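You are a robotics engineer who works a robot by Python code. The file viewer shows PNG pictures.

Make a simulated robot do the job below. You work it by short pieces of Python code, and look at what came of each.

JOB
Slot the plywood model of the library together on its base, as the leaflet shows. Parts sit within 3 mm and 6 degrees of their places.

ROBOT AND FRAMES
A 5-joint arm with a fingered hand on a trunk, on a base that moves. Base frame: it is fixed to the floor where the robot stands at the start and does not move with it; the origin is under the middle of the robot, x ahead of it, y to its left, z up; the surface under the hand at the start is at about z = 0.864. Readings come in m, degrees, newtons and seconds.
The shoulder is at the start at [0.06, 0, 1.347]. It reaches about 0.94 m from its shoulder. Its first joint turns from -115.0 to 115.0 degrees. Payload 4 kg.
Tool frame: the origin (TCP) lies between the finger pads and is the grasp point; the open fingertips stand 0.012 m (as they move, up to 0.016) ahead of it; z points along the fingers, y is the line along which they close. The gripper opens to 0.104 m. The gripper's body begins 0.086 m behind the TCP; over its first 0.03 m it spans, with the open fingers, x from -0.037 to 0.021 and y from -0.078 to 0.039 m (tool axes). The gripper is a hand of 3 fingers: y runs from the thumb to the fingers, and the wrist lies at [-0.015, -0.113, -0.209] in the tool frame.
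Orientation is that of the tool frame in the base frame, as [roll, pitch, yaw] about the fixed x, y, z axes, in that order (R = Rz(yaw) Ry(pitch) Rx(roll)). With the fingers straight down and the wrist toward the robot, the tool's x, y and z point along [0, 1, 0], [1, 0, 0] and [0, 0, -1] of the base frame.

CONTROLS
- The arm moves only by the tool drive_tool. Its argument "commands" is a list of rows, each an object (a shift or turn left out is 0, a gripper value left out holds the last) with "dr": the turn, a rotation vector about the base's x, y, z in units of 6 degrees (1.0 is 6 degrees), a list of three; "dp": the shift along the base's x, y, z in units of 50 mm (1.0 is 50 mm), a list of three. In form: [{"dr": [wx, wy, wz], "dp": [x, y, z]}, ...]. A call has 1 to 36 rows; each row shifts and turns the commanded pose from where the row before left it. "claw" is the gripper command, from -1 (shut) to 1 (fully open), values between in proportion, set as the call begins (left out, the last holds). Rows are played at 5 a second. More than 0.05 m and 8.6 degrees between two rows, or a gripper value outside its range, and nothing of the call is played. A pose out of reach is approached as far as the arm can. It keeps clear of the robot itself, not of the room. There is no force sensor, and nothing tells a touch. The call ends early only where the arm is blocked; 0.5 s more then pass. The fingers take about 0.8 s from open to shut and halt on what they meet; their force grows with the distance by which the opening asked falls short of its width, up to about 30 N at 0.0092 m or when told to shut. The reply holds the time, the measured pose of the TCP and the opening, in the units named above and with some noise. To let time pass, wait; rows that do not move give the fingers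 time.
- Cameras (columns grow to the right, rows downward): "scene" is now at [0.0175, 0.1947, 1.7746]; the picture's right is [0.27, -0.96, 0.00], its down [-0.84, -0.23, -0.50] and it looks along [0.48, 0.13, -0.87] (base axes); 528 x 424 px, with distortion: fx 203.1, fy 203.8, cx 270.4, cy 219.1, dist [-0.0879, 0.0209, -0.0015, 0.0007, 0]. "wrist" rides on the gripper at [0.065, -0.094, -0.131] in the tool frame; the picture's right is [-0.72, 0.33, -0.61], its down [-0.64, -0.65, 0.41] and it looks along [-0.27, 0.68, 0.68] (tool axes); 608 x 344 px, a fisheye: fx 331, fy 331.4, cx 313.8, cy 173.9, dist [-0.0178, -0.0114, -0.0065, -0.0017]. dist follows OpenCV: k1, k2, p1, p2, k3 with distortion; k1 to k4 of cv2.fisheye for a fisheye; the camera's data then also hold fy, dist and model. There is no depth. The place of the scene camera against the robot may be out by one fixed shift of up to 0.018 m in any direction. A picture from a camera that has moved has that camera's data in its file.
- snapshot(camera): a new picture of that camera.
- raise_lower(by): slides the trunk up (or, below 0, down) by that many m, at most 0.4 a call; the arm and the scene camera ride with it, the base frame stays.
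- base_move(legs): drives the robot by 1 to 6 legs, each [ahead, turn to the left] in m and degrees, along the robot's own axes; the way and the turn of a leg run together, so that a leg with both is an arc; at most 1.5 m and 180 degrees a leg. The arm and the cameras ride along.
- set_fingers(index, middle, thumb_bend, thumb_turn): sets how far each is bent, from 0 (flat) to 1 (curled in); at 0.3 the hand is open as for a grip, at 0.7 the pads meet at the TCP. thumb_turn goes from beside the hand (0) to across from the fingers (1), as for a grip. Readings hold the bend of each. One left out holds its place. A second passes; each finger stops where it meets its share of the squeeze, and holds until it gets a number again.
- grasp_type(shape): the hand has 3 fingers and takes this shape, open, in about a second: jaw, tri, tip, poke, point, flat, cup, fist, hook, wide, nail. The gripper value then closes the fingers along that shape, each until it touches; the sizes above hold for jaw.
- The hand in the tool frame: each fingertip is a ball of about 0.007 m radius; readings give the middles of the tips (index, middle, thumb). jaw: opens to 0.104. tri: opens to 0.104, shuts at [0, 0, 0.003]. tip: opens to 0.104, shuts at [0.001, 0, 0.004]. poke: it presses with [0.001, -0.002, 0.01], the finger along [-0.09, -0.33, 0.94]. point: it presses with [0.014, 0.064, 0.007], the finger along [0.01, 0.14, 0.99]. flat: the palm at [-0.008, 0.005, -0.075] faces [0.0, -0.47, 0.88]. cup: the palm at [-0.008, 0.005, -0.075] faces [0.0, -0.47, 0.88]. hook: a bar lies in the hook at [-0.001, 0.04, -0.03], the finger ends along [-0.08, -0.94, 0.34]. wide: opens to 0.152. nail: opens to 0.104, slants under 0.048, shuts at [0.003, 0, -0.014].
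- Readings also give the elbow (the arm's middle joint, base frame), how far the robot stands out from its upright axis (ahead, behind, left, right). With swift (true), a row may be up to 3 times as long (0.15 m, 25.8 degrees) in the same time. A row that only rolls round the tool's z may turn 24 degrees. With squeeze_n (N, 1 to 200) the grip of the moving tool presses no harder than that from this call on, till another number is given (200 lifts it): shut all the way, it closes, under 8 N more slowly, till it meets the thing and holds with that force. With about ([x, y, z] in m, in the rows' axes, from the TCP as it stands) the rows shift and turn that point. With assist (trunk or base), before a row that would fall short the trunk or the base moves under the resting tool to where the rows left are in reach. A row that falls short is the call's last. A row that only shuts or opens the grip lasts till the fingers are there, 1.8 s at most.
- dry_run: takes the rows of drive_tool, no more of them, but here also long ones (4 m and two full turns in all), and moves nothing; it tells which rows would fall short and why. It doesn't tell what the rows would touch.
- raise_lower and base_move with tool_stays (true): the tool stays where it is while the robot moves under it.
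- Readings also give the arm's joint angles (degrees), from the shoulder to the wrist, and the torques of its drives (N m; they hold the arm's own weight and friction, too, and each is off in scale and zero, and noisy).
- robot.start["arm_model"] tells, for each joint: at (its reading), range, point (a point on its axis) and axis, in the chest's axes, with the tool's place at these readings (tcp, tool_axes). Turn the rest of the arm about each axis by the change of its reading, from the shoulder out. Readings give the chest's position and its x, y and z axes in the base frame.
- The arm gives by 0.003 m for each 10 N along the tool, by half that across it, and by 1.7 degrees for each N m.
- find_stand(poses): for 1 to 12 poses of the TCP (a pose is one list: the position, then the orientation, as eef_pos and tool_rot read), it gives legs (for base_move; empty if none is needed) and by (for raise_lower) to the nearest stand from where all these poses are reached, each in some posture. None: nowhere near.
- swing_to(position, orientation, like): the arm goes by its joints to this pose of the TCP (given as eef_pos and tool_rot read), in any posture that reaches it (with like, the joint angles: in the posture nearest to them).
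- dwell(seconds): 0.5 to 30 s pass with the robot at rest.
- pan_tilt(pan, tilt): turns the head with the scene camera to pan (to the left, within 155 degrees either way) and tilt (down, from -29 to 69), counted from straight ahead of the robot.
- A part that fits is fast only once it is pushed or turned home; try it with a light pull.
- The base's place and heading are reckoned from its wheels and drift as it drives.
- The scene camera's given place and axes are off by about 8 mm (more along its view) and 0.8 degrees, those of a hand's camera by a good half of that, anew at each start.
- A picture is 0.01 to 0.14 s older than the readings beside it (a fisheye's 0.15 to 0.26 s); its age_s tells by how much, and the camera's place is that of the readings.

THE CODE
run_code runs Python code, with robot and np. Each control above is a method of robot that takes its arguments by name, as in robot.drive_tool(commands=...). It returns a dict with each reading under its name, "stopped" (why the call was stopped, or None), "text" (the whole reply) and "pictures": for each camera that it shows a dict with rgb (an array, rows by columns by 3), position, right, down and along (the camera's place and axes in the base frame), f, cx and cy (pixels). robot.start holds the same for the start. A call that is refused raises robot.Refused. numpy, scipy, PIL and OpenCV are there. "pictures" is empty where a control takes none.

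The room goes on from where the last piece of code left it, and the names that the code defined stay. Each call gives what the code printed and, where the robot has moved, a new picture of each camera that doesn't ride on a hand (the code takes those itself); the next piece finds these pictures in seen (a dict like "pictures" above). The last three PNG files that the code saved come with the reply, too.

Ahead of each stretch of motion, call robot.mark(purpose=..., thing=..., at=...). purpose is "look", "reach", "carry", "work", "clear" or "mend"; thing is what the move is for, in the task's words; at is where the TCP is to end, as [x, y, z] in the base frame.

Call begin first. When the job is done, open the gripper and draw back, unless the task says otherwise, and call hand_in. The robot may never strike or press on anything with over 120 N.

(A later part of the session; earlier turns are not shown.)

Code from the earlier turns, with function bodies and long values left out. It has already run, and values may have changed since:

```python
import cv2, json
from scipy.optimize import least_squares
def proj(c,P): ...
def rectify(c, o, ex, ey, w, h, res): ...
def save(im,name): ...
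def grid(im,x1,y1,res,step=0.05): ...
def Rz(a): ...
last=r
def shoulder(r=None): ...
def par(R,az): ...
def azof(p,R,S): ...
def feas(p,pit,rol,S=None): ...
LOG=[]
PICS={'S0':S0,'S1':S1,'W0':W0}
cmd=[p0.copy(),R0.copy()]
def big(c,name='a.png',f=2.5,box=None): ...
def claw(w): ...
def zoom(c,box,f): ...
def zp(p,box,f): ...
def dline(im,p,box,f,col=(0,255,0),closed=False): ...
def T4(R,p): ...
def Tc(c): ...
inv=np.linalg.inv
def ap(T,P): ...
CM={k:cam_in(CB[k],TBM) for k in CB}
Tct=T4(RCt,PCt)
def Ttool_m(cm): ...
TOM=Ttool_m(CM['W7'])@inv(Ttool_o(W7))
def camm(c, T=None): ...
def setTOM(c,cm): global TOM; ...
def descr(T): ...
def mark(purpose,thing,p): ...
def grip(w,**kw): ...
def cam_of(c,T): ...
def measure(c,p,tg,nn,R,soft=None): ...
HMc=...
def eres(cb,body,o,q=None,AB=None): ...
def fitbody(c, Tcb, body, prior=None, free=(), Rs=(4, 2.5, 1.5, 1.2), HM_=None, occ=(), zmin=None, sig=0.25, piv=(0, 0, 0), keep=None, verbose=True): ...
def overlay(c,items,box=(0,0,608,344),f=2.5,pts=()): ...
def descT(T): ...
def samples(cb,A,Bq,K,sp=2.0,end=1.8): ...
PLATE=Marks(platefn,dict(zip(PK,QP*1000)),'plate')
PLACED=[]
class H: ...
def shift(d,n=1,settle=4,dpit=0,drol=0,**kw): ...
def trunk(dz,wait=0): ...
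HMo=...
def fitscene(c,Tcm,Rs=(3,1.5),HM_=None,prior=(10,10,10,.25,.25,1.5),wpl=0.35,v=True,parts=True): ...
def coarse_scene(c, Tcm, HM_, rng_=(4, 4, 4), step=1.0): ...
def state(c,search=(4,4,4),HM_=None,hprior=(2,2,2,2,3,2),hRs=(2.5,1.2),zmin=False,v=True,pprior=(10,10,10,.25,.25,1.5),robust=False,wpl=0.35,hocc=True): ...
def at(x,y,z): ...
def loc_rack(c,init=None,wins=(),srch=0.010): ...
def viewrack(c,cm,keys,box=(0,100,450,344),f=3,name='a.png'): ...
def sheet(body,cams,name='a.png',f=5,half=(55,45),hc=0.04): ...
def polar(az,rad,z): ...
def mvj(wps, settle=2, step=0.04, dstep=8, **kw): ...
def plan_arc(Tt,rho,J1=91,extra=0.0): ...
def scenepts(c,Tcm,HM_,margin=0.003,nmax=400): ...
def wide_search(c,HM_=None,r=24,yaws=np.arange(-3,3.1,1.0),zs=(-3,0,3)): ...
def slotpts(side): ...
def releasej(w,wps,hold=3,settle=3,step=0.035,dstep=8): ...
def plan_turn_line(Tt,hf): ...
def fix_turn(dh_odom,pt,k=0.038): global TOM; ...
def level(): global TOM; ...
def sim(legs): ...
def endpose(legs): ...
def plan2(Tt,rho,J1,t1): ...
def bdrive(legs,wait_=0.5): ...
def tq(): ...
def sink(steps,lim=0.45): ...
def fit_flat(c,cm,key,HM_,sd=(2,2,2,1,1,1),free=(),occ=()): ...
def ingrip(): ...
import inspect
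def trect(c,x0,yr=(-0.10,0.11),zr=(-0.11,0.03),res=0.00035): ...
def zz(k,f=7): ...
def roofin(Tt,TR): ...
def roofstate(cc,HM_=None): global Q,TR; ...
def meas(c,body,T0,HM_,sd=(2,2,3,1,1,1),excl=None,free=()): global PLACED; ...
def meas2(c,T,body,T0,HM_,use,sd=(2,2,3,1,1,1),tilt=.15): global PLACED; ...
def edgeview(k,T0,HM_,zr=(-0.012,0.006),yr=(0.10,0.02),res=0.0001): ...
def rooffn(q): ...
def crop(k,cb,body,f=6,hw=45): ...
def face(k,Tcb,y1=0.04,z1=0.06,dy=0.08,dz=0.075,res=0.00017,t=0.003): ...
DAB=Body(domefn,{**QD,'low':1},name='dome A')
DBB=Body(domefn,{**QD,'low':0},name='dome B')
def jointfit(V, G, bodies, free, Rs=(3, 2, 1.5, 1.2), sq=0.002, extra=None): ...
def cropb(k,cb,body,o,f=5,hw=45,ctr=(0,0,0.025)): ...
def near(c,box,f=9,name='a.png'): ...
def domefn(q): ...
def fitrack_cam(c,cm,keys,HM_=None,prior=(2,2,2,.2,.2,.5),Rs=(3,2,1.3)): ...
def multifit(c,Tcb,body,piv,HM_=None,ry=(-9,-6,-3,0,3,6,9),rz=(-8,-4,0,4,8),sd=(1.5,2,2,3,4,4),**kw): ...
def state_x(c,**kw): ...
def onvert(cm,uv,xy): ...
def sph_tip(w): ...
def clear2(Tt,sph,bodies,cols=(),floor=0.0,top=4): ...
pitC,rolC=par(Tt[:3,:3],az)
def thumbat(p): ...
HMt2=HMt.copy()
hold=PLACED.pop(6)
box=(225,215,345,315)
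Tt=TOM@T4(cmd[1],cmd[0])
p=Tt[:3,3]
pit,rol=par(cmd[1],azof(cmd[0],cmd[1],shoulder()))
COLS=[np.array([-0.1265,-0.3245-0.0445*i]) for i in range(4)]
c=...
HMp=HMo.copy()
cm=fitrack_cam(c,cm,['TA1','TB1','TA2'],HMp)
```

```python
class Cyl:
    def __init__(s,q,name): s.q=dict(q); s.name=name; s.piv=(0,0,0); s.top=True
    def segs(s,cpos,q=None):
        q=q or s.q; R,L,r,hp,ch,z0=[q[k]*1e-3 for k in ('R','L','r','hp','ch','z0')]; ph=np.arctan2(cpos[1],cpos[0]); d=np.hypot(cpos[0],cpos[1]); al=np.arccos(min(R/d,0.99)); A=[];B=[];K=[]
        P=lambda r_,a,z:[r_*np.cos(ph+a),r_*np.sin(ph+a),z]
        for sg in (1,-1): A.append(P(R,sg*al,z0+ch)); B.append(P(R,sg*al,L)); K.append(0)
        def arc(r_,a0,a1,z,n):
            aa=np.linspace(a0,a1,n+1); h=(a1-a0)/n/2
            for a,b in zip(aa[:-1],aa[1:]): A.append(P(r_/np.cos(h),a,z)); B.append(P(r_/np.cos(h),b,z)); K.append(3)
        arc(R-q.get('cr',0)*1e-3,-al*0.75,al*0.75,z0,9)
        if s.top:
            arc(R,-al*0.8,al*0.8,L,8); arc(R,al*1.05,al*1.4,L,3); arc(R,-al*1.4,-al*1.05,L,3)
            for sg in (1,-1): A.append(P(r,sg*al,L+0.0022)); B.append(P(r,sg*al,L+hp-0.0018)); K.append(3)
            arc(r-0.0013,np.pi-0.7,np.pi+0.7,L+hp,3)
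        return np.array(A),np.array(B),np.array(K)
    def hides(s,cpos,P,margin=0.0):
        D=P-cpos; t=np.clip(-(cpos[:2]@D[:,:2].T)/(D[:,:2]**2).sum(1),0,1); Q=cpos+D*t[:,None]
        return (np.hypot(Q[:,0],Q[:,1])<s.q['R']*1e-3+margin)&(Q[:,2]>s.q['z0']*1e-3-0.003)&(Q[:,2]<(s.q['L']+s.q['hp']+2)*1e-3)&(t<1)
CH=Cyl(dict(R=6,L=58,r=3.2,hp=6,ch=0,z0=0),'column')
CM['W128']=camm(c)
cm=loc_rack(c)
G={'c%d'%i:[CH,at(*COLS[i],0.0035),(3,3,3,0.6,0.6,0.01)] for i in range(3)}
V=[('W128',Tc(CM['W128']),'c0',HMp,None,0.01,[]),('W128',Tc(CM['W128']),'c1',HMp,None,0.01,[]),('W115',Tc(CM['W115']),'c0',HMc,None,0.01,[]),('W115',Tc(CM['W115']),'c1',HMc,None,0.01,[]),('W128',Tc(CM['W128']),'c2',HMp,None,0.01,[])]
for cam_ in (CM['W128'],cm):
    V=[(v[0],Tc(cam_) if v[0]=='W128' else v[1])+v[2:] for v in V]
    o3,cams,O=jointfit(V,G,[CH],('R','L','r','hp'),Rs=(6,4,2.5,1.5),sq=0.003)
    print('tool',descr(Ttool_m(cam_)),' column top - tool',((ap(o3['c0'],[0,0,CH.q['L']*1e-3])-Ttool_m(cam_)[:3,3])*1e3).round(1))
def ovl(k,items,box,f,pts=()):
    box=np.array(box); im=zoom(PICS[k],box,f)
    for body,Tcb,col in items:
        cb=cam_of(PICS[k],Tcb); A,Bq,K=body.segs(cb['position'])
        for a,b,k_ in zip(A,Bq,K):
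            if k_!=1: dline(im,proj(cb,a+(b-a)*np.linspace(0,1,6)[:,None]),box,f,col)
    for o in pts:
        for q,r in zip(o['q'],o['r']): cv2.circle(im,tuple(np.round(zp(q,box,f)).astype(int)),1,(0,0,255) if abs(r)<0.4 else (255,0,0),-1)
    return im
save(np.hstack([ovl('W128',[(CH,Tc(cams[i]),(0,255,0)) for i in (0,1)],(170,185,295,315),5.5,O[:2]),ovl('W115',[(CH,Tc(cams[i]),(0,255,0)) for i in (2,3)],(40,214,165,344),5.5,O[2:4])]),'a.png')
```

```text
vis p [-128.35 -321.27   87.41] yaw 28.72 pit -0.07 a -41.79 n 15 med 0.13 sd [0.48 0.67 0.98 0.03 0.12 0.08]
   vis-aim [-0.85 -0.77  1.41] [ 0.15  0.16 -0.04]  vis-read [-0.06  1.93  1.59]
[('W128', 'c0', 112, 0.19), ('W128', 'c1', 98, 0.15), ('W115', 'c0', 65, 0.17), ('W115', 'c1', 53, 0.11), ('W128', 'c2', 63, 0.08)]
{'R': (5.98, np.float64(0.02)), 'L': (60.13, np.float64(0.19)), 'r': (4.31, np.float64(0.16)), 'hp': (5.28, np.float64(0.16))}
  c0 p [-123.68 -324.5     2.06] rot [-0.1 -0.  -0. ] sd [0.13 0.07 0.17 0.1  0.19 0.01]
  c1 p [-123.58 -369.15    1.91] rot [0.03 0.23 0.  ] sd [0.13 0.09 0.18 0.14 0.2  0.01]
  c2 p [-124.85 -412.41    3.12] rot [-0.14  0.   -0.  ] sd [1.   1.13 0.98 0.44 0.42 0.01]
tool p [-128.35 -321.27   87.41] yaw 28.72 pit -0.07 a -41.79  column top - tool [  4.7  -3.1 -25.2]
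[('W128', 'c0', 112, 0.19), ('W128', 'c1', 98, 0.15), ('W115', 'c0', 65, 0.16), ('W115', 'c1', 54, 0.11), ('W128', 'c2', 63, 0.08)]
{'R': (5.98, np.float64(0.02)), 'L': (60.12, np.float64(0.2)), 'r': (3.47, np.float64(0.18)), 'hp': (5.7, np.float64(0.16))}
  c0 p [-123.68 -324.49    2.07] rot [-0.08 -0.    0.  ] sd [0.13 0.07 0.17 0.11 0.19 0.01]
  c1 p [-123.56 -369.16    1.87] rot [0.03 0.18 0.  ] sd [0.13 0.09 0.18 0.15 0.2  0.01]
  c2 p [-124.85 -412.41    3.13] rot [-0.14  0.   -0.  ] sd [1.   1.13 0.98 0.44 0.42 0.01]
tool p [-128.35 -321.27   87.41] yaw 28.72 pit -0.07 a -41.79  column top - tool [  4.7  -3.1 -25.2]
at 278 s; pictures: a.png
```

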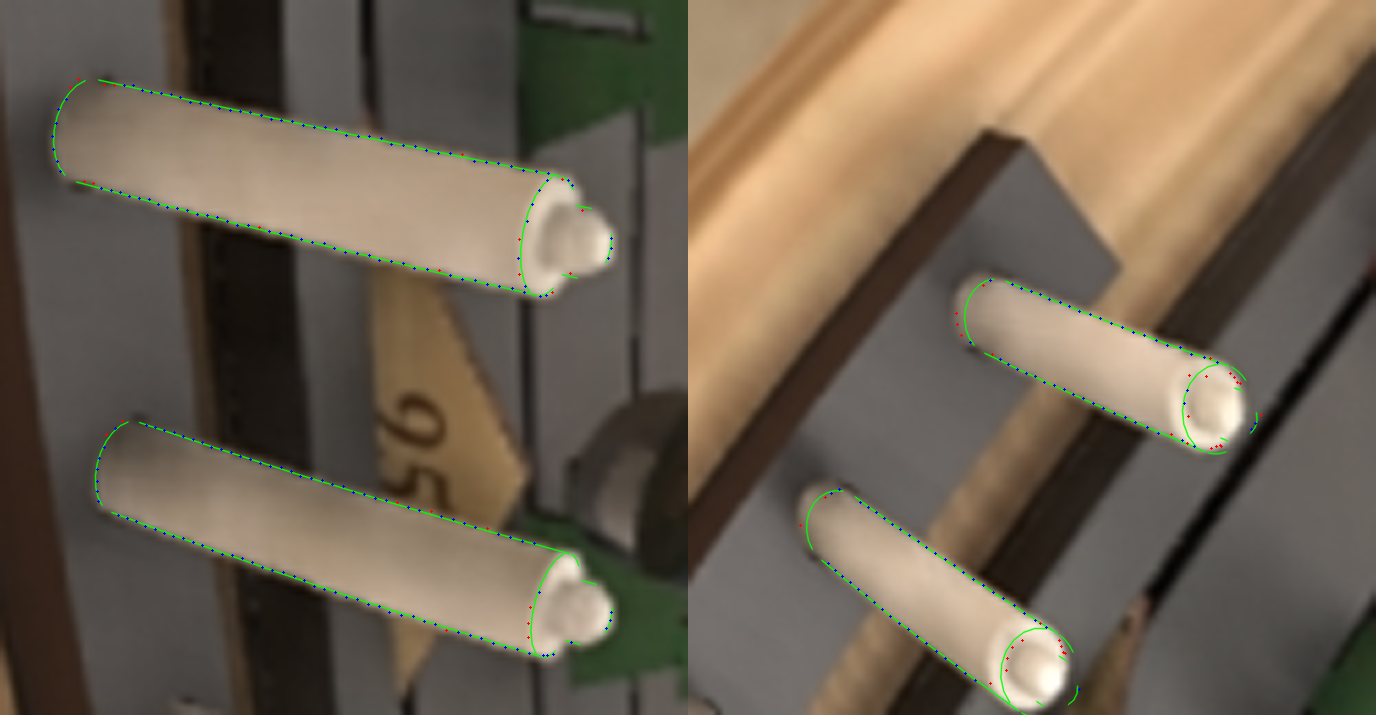

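```python
setTOM(c,cm); level(); CH.q.update(R=6.0,L=60.1,r=3.5,hp=5.8)
TIPM=np.array([0.0,-0.0005,0.0035])
def colgoal(pt,pit=None,rol=None):
    # TCP position that puts the middle of the tips at pt
    pit=pitC if pit is None else pit; rol=rolC if rol is None else rol; p=np.array(pt,float); Ti=inv(TOM)
    for _ in range(4): R=TOM[:3,:3]@feas(ap(Ti,p),pit,rol); p=np.array(pt)-R@TIPM
    return p
Tcol=o3['c0']; top=ap(Tcol,[0,0,0.0601]); pg=colgoal(top-[0,0,0.006])
c=mvj([(pg+[0,0,0.016],pitC,rolC,0.016),(pg,pitC,rolC,0.008)],settle=3)
def fitcol(c,T0,body,HM_,sd=(2,2,1,0.3,0.3,0.01),Rs=(6,4,2.5,1.5),cm=None,keep=None,free=()):
    cm=cm or camm(c); Tb,o,cov=fitbody(c,inv(T0)@Tc(cm),body,prior=sd,Rs=Rs,HM_=HM_,piv=body.piv,keep=keep,free=free); return Tc(cm)@inv(Tb),o,Tb
cm=camm(c); CM[c['name']]=cm
Tcol,o,Tb=fitcol(c,Tcol,CH,HMp); Tt=Ttool_m(cm); print(descT(Tcol),'tips mid in column frame',(ap(inv(Tcol)@Tt,TIPM)*1e3).round(2),'axis in tool',(ap(inv(Tt)@Tcol,[0,0,0.054])*1e3).round(2))
save(ovl(c['name'],[(CH,Tb,(0,255,0))],(190,170,380,310),6.5,[o]),'a.png')
```

```text
W129 t 279.0   open 0.0241 J [-51.5, 13.3, 141.1, -27.9, -56.5]
  fit column n 88 mad 0.16 e [ 1.28  1.52  0.76 -0.07  0.16  0.  ] sd [0.38 0.2  0.27 0.16 0.25 0.01] 
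p [-122.4  -322.97    2.83] rot [-0.15  0.15 -0.  ] tips mid in column frame [ 0.42  0.14 54.29] axis in tool [ 0.26 -0.94  3.66]
at 279 s; pictures: scene, a.png
```

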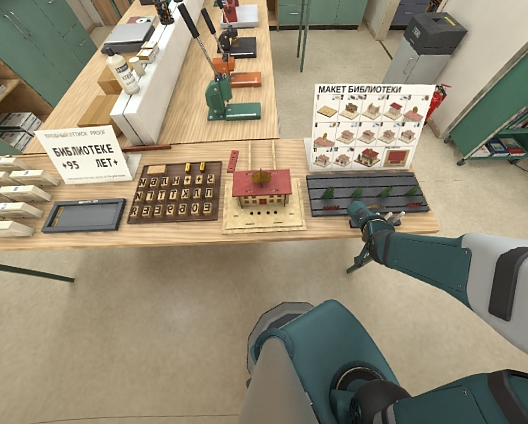

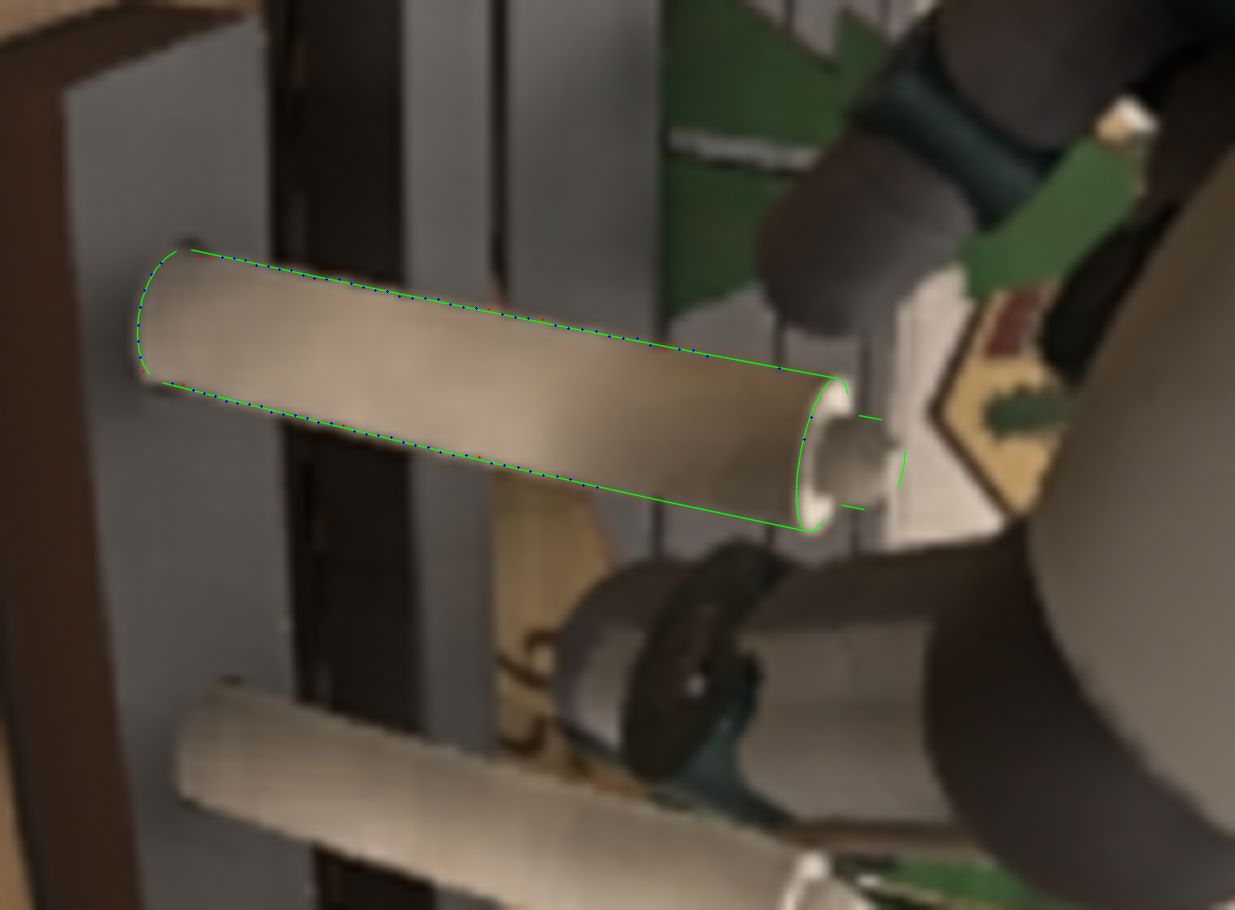

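```python
c=grip(None,n=4,squeeze_n=10); cg=c; cm=camm(c); CM[c['name']]=cm
Tcol,o,Tb=fitcol(c,Tcol,CH,HMc,sd=(1,1,0.3,1,1,0.01)); Tt=Ttool_m(cm); print(descT(Tcol))
HOLES=[np.array([-0.06985,y,0]) for y in (-0.042,-0.016,0.016,0.042)]
mark('carry','column 1',HOLES[0]+[0,0,0.058]); p=Tt[:3,3]
c=mvj([(p+[0,0,0.016],pitC,rolC,0.008),(p+[0,0,0.036],pitC,rolC,0.02)],settle=3); print(last['fingertips'])
# in-hand model: origin at the shoulder
CI=Cyl(dict(R=6,L=0,r=3.5,hp=5.8,ch=0,z0=-68,cr=0),'column'); CI.piv=(0,0,-0.006)
Tcb=inv(Tcol@at(0,0,0.0601))@Tc(cm)
save(ovl(c['name'],[(CI,Tcb,(0,255,0))],(180,170,370,310),6.5),'a.png')
```

```text
W130 t 281.0  open 0.0048 [[0.0015, 0.0108, 0.0037], [-0.0087, -0.0026, -0.0556], [0.0008, -0.0104, 0.0029]] [0.66, 0.99, 0.68, 1.0] tq [-0.37, -10.4, -4.46, -0.92, 0.06]
  fit column n 92 mad 0.18 e [-0.33 -0.35  0.06 -2.98  1.03  0.  ] sd [0.36 0.19 0.25 0.37 0.81 0.01] 
p [-122.73 -323.32    2.89] rot [-3.13  1.19  0.  ]
W131 t 282.3   open 0.0048 J [-51.5, 7.0, 140.1, -20.5, -56.0]
[[0.0015, 0.0108, 0.0037], [-0.009, -0.002, -0.0588], [0.0008, -0.0104, 0.0029]]
at 282 s; pictures: scene, a.png
```

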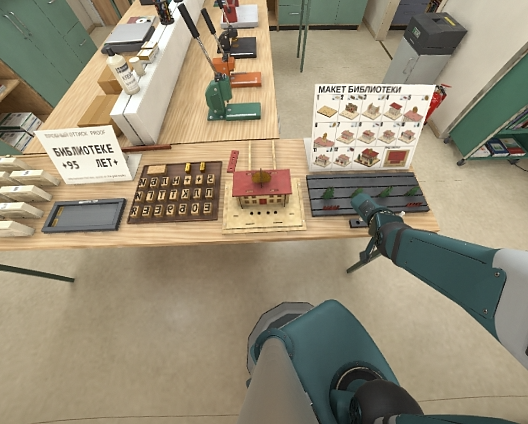

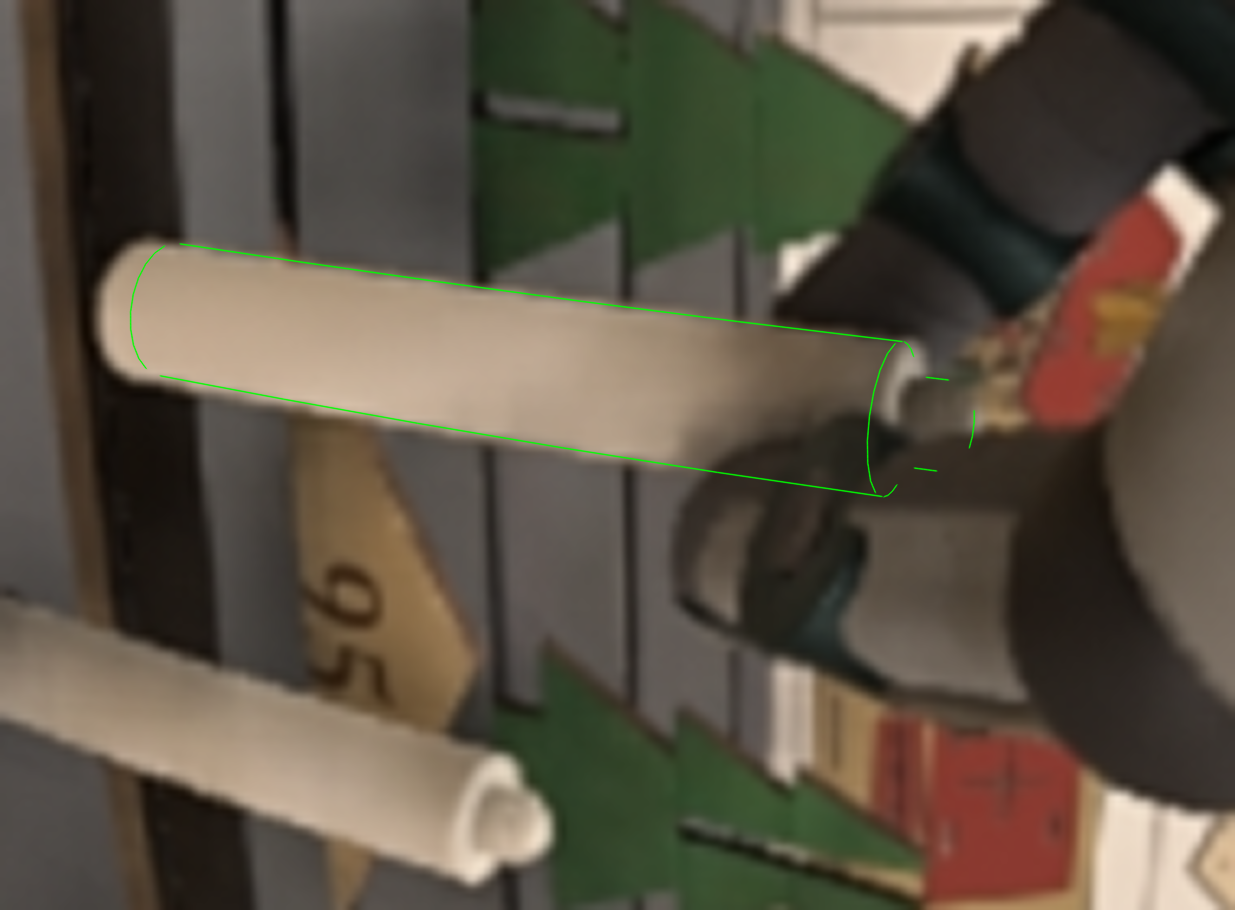

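```python
HMq=np.zeros((344,608),bool); HMq[:]=HMc; HMq[:,:300]=False; HMq[236:300,283:]=True; HMq[150:222,297:]=True; HMq[222:236,322:]=True; HMq[222:232,300:322]=False; HMq[232:240,300:]=True
CI.q.update(z0=-72.5,ch=1.5,cr=1.3)
Tb,o,cov=fitbody(c,Tcb,CI,prior=(0.7,0.7,0.3,2,2,0.01),Rs=(5,3,2,1.3),HM_=HMq,piv=CI.piv,free=('z0',))
Tb,o,cov=fitbody(c,Tb,CI,prior=(0.7,0.7,0.3,2,2,0.01),Rs=(2,1.3),HM_=HMq,piv=CI.piv,free=('z0','cr','ch')); print(np.sqrt(np.diag(cov))[6:]*1e3)
Tm=Tc(camm(c))@inv(Tb); print(descT(Tm),'bottom',ap(Tm,[0,0,CI.q['z0']*1e-3]).round(4),'in tool',(ap(Tct@inv(Tb),[0,0,-0.006])*1e3).round(2))
save(ovl(c['name'],[(CI,Tb,(0,255,0))],(185,195,345,265),8,[o]),'a.png')
```

```text
fit column n 106 mad 0.20 e [ 0.49 -0.19  0.48  0.83  2.62  0.  ] sd [0.44 0.2  0.18 0.34 0.74 0.01] {'z0': -71.17}
  fit column n 105 mad 0.19 e [-0.03  0.01  0.05  0.07  0.16  0.  ] sd [0.46 0.21 0.17 0.35 0.76 0.01] {'z0': -70.39, 'cr': 0.49, 'ch': 1.5}
[0.685  0.4914 2.    ]
p [-119.66 -319.7    99.65] rot [-1.88  4.01 -0.35] bottom [-0.1246 -0.322   0.0295] in tool [0.92 1.18 2.3 ]
at 282 s; pictures: a.png
```

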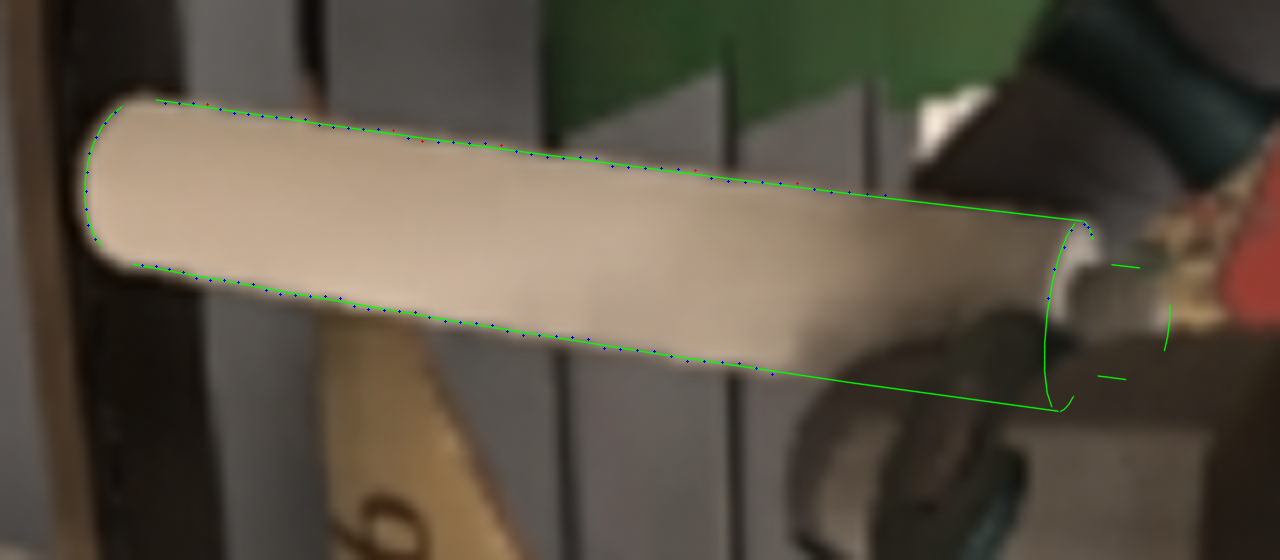

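```python
CI.q.update(z0=-70,ch=0.8,cr=0.6)
Tb,o,cov=fitbody(c,Tcb,CI,prior=(0.7,0.7,0.3,2,2,0.01),Rs=(5,3,2,1.3),HM_=HMq,piv=CI.piv)
Tb,o,cov=fitbody(c,Tb,CI,prior=(0.7,0.7,0.3,2,2,0.01),Rs=(2,1.3),HM_=HMq,piv=CI.piv)
H.body=CI; H.Tcb=Tb; H.Ttp=Tct@inv(Tb); KC=(0,0,-0.07); WC=(1,1,0.0)
def colT(i,gap,dx=0,dy=0): return T4(Rz(35),HOLES[i]+[dx,dy,0.07+gap])
def coltool(i,gap,dx=0,dy=0):
    # feasible tool pose with the held column upright and its foot at the given place
    Ti=inv(TOM); S=shoulder(); ko=ap(Ti,HOLES[i]+[dx,dy,gap]); kt=ap(H.Ttp,KC); ax=H.Ttp[:3,2]
    def pose(x):
        p=ko+[0,0,0.064]
        for _ in range(6): R=feas(p,x[0],x[1],S); p=ko-R@kt
        return p,feas(p,x[0],x[1],S)
    s=least_squares(lambda x:(TOM[:3,:3]@pose(x)[1]@ax)[:2]*57.3,[pitC,rolC]); p,R=pose(s.x); return ap(TOM,p),s.x[0],s.x[1],TOM@T4(R,p)
level()
W_=[coltool(0,0.035,-0.055,-0.16),coltool(0,0.022,-0.03,-0.045),coltool(0,0.010,-0.007,-0.008),coltool(0,0.005)]
for w in W_+[coltool(0,-0.008)]: print(descr(w[3]),round(w[1],1),round(w[2],1),clear2(w[3],sph_tip(0.012),PLACED,top=2))
c=mvj([w[:3]+(st,) for w,st in zip(W_,(0.04,0.042,0.025,0.012))],settle=4)
def cstate(c,i,search=(3,3,3),pr=(0.4,0.4,0.3,1.5,1.5,0.01),zmin=None):
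    hb=H.body; cm=None
    T=Tc(camm(c)); T=coarse_scene(c,T,HMp,search) if search else T
    T,_=fitscene(c,T,HM_=HMp,wpl=0.25); cm=cam_of(c,T); CM[c['name']]=cm; setTOM(c,cm)
    Tp_=T@inv(H.Tcb); keep=(lambda P,k:ap(Tp_,P)[:,2]>zmin) if zmin is not None else None
    for Rs in ((4,2.5,1.5),(1.5,1.2)): H.Tcb,H.o,cov=fitbody(c,H.Tcb,CI,prior=pr,Rs=Rs,HM_=HMq,piv=CI.piv,keep=keep,verbose=Rs[0]<2)
    H.Ttp=Tct@inv(H.Tcb); H.T=T@inv(H.Tcb); H.err=(ap(H.T,KC)-HOLES[i])*1e3
    print('  tool',descr(Ttool_m(cm)),'\n  foot - hole',H.err.round(2),'lean',np.degrees(H.T[:2,2]).round(2),'grip point in tool',(ap(H.Ttp,CI.piv)*1e3).round(2),'foot in tool',(ap(H.Ttp,KC)*1e3).round(2))
    q=proj(cm,np.array([HOLES[i]]))[0].astype(int); box=(q[0]-22,q[1]-30,q[0]+45,q[1]+30)
    save(np.hstack([zoom(c,box,10),ovl(c['name'],[(CI,H.Tcb,(0,255,255)),(PLATE,T,(0,255,0))],box,10,[H.o])]),'a.png'); return cm
cm=cstate(c,0,search=(5,5,5)); big(c,'b.png',2)
```

```text
fit column n 107 mad 0.20 e [ 0.46 -0.16  0.44  1.11  3.26  0.  ] sd [0.44 0.2  0.17 0.17 0.33 0.01] 
  fit column n 107 mad 0.20 e [ 0.   -0.    0.05  0.04  0.07 -0.  ] sd [0.46 0.21 0.15 0.17 0.34 0.01] 
p [-126.46 -202.25  101.26] yaw 41.13 pit 4.82 a -42.47 20.6 -52.9 [(90.3, 'floor', 'thumb'), (90.5, 'roof', 'index')]
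p [-101.36  -87.62   88.26] yaw 54.56 pit 4.82 a -42.47 20.6 -52.9 [(34.8, 'roof', 'index'), (35.4, 'side wall R', 'index')]
p [-78.32 -50.7   76.26] yaw 57.84 pit 4.82 a -42.47 20.6 -52.9 [(13.3, 'roof', 'index'), (26.1, 'front wall', 'index')]
p [-71.31 -42.72  71.26] yaw 58.43 pit 4.82 a -42.47 20.6 -52.9 [(8.0, 'roof', 'middle'), (19.2, 'front wall', 'index')]
p [-71.31 -42.72  58.26] yaw 58.43 pit 4.82 a -42.47 20.6 -52.9 [(1.0, 'roof', 'middle'), (15.8, 'front wall', 'middle')]
W132 t 285.0   open 0.0048 J [-83.1, 18.6, 132.8, -28.9, -53.0]
  scene plate:250/0.12 front wall:438/0.42 side wall L:95/1.17 side wall R:107/1.12 roof:172/0.29 e [-0.39 -0.99  0.28 -0.21  0.13  0.21] sd [0.16 0.12 0.09 0.07 0.08 0.08]
  fit column n 102 mad 0.20 e [ 0.05 -0.01  0.04  0.03  0.1   0.  ] sd [0.33 0.16 0.13 0.16 0.3  0.01] 
  tool p [-72.73 -44.87  67.99] yaw 58.34 pit 4.93 a -42.45 
  foot - hole [-1.75 -2.4   2.06] lean [0.47 0.29] grip point in tool [0.65 1.38 2.19] foot in tool [43.86 -4.67 49.01]
at 285 s; pictures: scene, a.png, b.png
```

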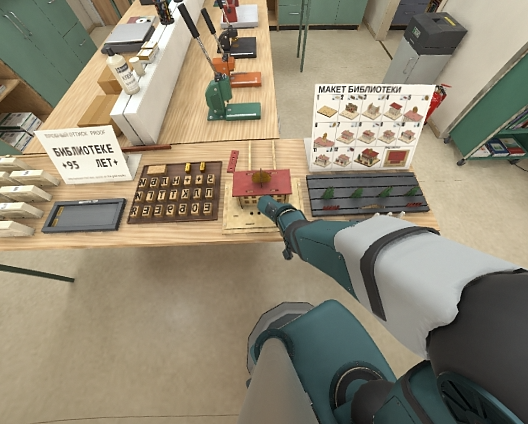

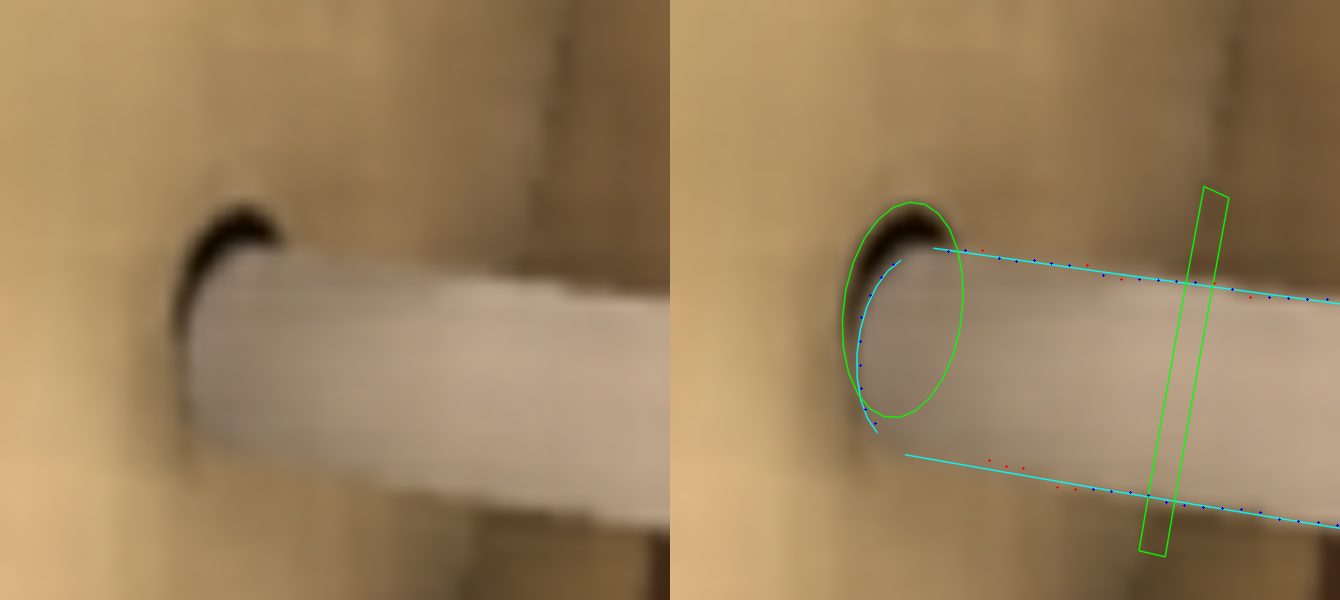

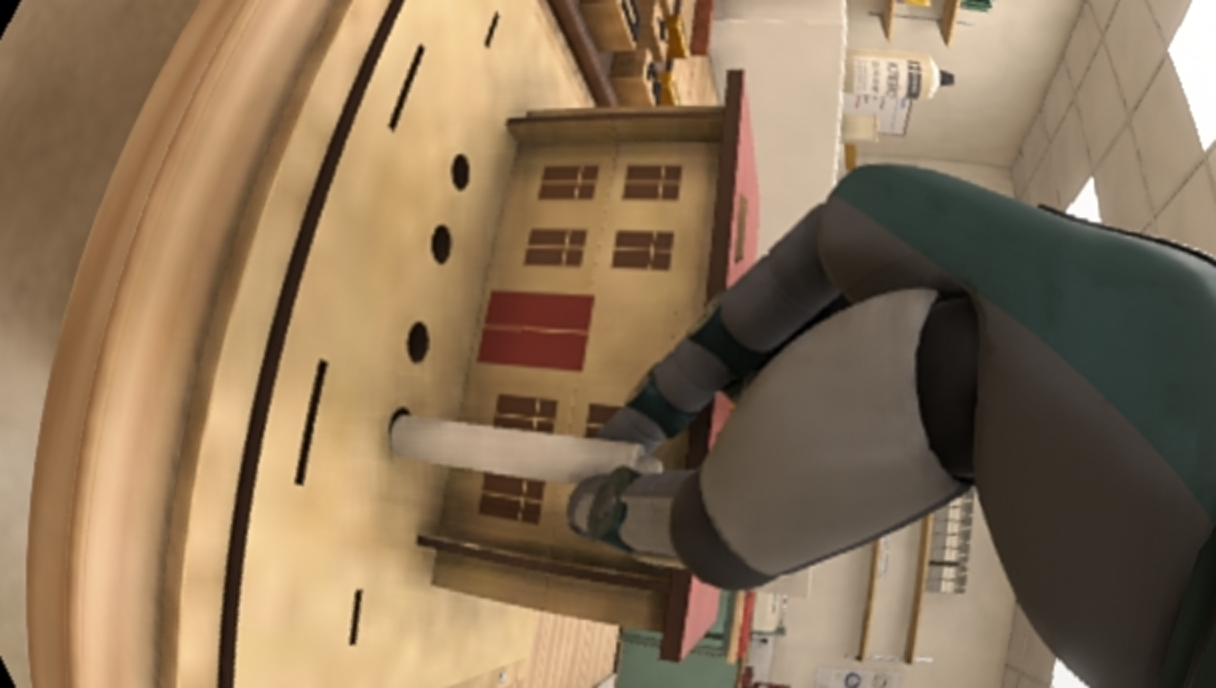

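```python
c=shift([-H.err[0],-H.err[1],0.2]); cm=cstate(c,0,search=(2,2,2))
```

```text
W133 t 286.1   shift [1.75 2.4  0.2 ] dJ [-0.3  0.3 -0.5  0.3  0.1] tq [-0.29, -12.3, -4.75, -1.0, 0.08]
  scene plate:258/0.12 front wall:462/0.41 side wall L:105/1.06 side wall R:99/1.35 roof:184/0.28 e [-0.06 -0.6   0.73  0.01  0.02 -0.05] sd [0.14 0.12 0.09 0.06 0.08 0.08]
  fit column n 107 mad 0.21 e [ 0.01  0.01 -0.05 -0.03 -0.02 -0.  ] sd [0.33 0.16 0.12 0.17 0.31 0.01] 
  tool p [-70.73 -41.51  68.32] yaw 58.48 pit 5.07 a -42.48 
  foot - hole [-1.72 -0.37  2.03] lean [2.06 1.37] grip point in tool [1.   1.12 2.42] foot in tool [44.72 -7.03 48.44]
at 286 s; pictures: scene, a.png
```

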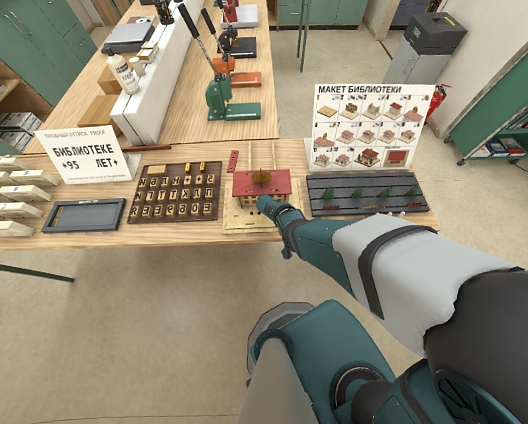

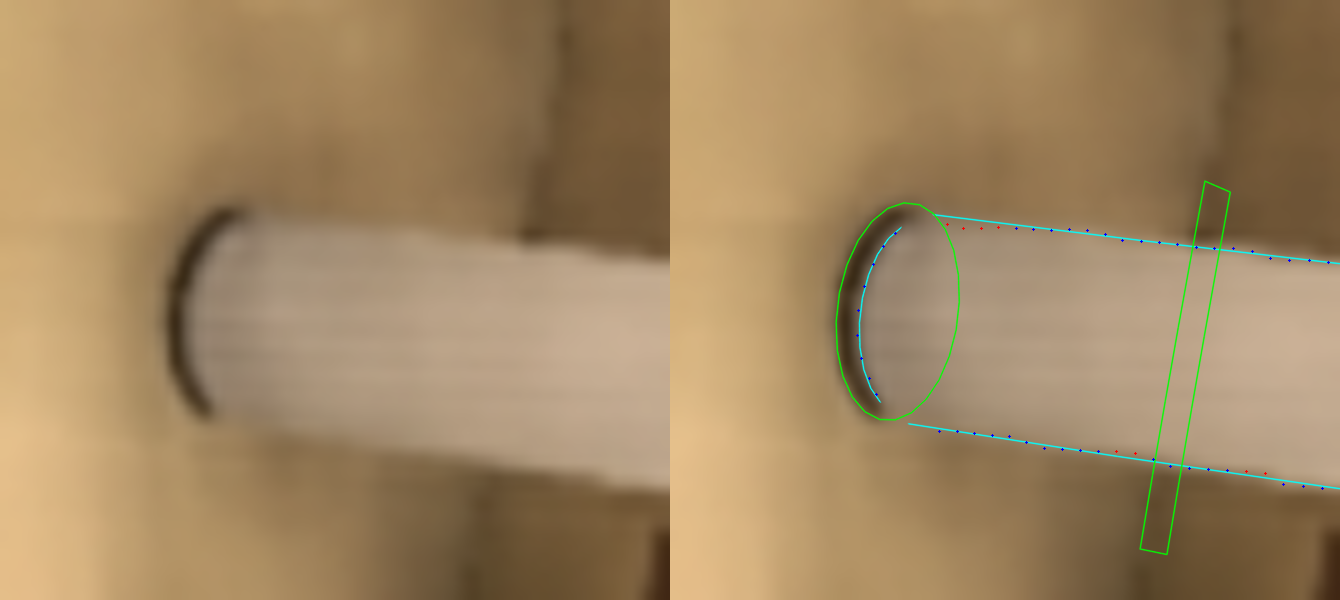

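```python
for k in ('W131','W132','W133'):
    CI.q.update(z0=-71.0); Tb=H.Tcb if k=='W133' else Tcb
    for Rs in ((5,3,2,1.3),(2,1.3),(1.3,1.2)): Tb,o,cov=fitbody(PICS[k],Tb,CI,prior=(0.7,0.7,0.3,2,2,0.01),Rs=Rs,HM_=HMq,piv=CI.piv,free=('z0',),verbose=False)
    Tm=Tc(CM[k] if k in CM else camm(PICS[k]))@inv(Tb); foot=ap(Tm,[0,0,CI.q['z0']*1e-3])
    print(k,'L %.1f sd %.2f'%(-CI.q['z0'],np.sqrt(cov[6,6])*1e3),'foot',((foot-HOLES[0])*1e3).round(2),'lean',np.degrees(Tm[:2,2]).round(1),'grip',(ap(Tct@inv(Tb),CI.piv)*1e3).round(2))
CI.q.update(z0=-70)
print([ (L['time'],[L['joint torques'][i] for i in (1,3,5)]) for L in LOG[-4:]])
print(np.round(CM['W133']['position'],4))
```

```text
W131 L 70.3 sd 0.61 foot [ -55.51 -281.04   27.04] lean [4.  1.6] grip [0.95 1.15 2.27]
W132 L 70.3 sd 0.76 foot [-0.39 -2.31  1.32] lean [-1.8  0.2] grip [1.66 0.66 1.83]
W133 L 72.1 sd 0.61 foot [-1.34 -0.38 -0.09] lean [1.8 1.3] grip [0.91 1.21 2.54]
[(281.0, [-10.4, -4.46, -0.92]), (282.3, [-9.18, -5.23, -1.02]), (285.0, [-12.37, -4.61, -1.0]), (286.1, [-12.3, -4.75, -1.0])]
[-0.2303 -0.0542  0.1093]
at 286 s; pictures: none, as the robot has not moved
```

```python
mark('work','column 1',HOLES[0]+[0,0,0.058])
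c=trunk(-2.6,wait=0.5); cm=cstate(c,0,search=(2,2,2),pr=(0.6,0.6,1.5,2,2,0.01),zmin=0.0003)
```

```text
W134 t 287.2   trunk -2.6 read 0.0 dJ [ 0.   0.3 -0.1 -0.3  0. ] tq [-0.32, -11.46, -4.52, -0.9, 0.09]
  scene plate:250/0.13 front wall:459/0.40 side wall L:103/1.12 side wall R:101/1.27 roof:177/0.26 e [ 0.47 -0.18  0.47 -0.06 -0.05  0.01] sd [0.15 0.12 0.09 0.06 0.08 0.08]
  fit column n 109 mad 0.22 e [ 0.11 -0.06 -0.05  0.05  0.05 -0.  ] sd [0.49 0.22 0.18 0.21 0.44 0.01] 
  tool p [-70.53 -41.6   66.65] yaw 58.50 pit 5.05 a -42.39 
  foot - hole [-2.14 -0.05  0.01] lean [2.84 0.71] grip point in tool [0.96 0.93 2.94] foot in tool [45.44 -7.01 48.26]
at 287 s; pictures: scene, a.png
```

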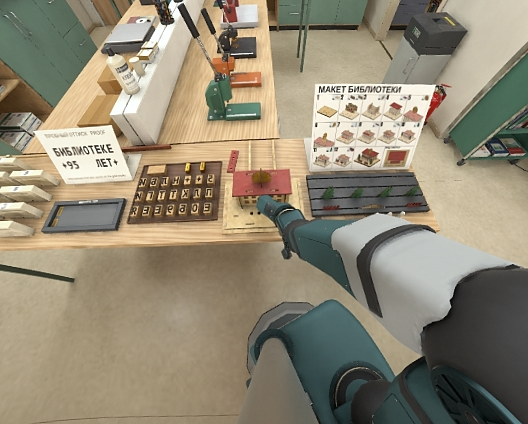

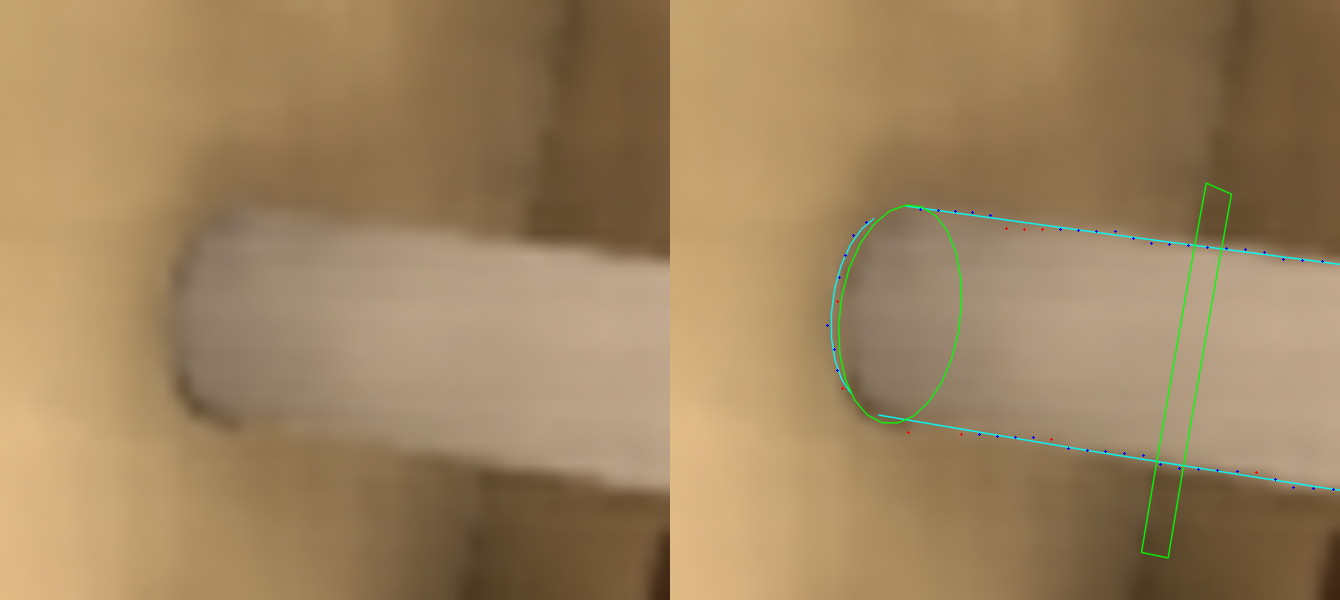

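```python
def topview(c,name='b.png',others_=()):
    save(np.hstack([ovl(k,[(CI,H.Tcb,(0,255,255))],(285,205,345,255),9) for k in list(others_)+[c['name']]]),name)
c=trunk(-4,wait=0.5); cm=cstate(c,0,search=(2,2,2),pr=(0.6,0.6,2.5,2,2,0.01),zmin=0.002); topview(c,others_=['W133'])
```

```text
W135 t 288.3   trunk -4 read -3.4 dJ [ 0.  -0.2  0.1 -0.2  0. ] tq [-0.64, -8.87, -2.07, 0.13, 0.21]
  scene plate:258/0.13 front wall:457/0.33 side wall L:110/1.07 side wall R:107/1.29 roof:170/0.26 e [-0.29 -0.67  0.51  0.06 -0.01 -0.06] sd [0.15 0.12 0.09 0.06 0.08 0.08]
  fit column n 82 mad 0.23 e [ 0.13 -0.02 -0.01 -0.34 -0.59 -0.  ] sd [0.5  0.23 0.31 0.55 1.19 0.01] 
  tool p [-70.09 -41.6   65.2 ] yaw 58.55 pit 5.31 a -42.61 
  foot - hole [ 2.02  1.99 -0.29] lean [-0.06 -0.72] grip point in tool [0.05 1.67 2.21] foot in tool [43.5  -3.54 48.91]
at 288 s; pictures: scene, a.png, b.png
```

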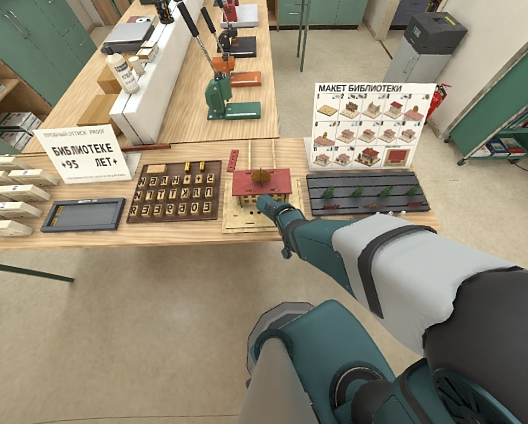

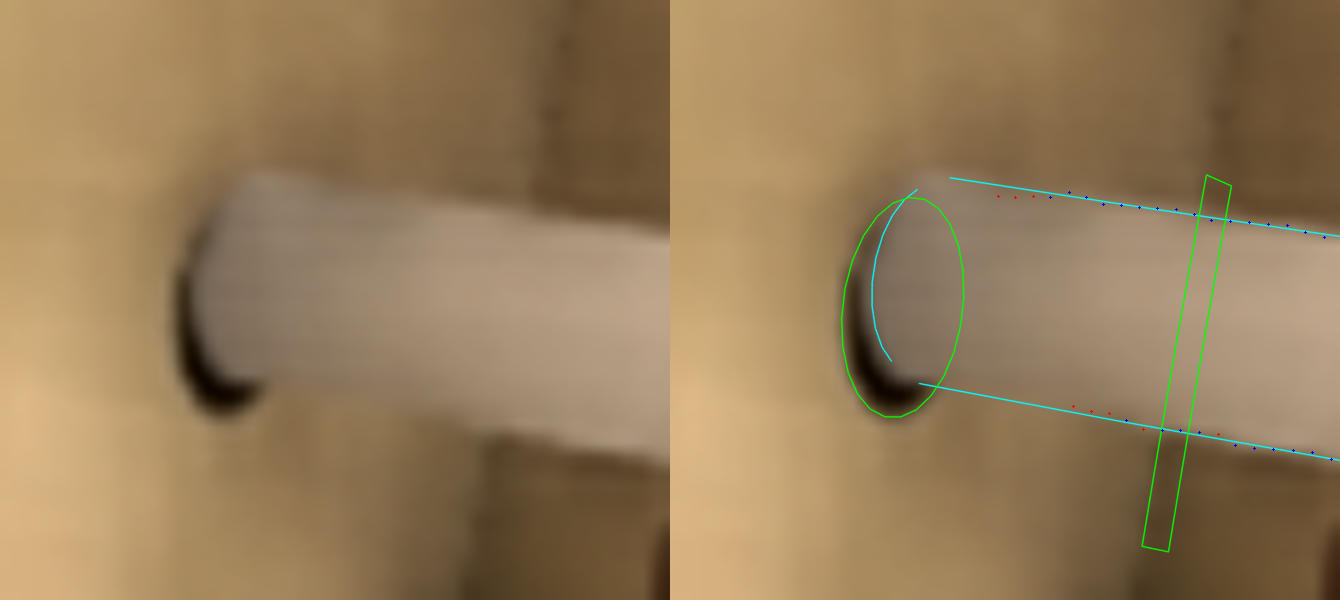

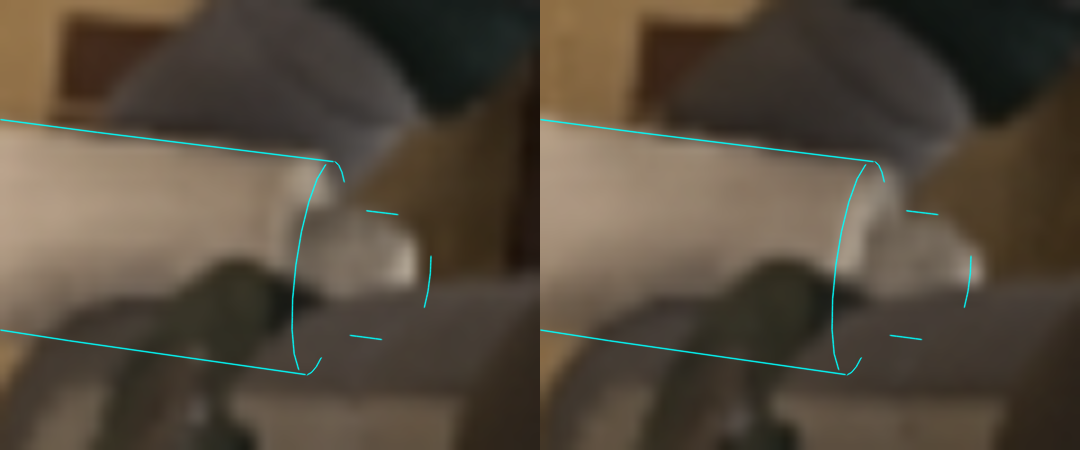

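```python
mark('mend','column 1',HOLES[0]+[0,0,0.069])
c=trunk(5.5,wait=0.5); cm=cstate(c,0,search=(2,2,2),pr=(0.6,0.6,1.0,2,2,0.01)); topview(c,others_=['W135'])
```

```text
W136 t 289.5   trunk 5.5 read 0.0 dJ [ 0.  -0.7  0.   0.8  0. ] tq [-0.43, -12.08, -4.86, -1.0, 0.07]
  scene plate:256/0.11 front wall:452/0.38 side wall L:114/1.17 side wall R:90/1.28 roof:175/0.21 e [ 1.24  0.09 -0.25 -0.18 -0.03 -0.09] sd [0.15 0.11 0.09 0.06 0.08 0.08]
  fit column n 95 mad 0.20 e [ 0.09 -0.04  0.07  0.12  0.28  0.  ] sd [0.49 0.23 0.22 0.24 0.47 0.01] 
  tool p [-71.08 -41.32  67.58] yaw 58.57 pit 5.15 a -42.46 
  foot - hole [-2.14  3.93  2.93] lean [ 2.88 -1.98] grip point in tool [-0.41  2.01  1.67] foot in tool [45.44 -3.51 45.99]
at 289 s; pictures: scene, a.png, b.png
```

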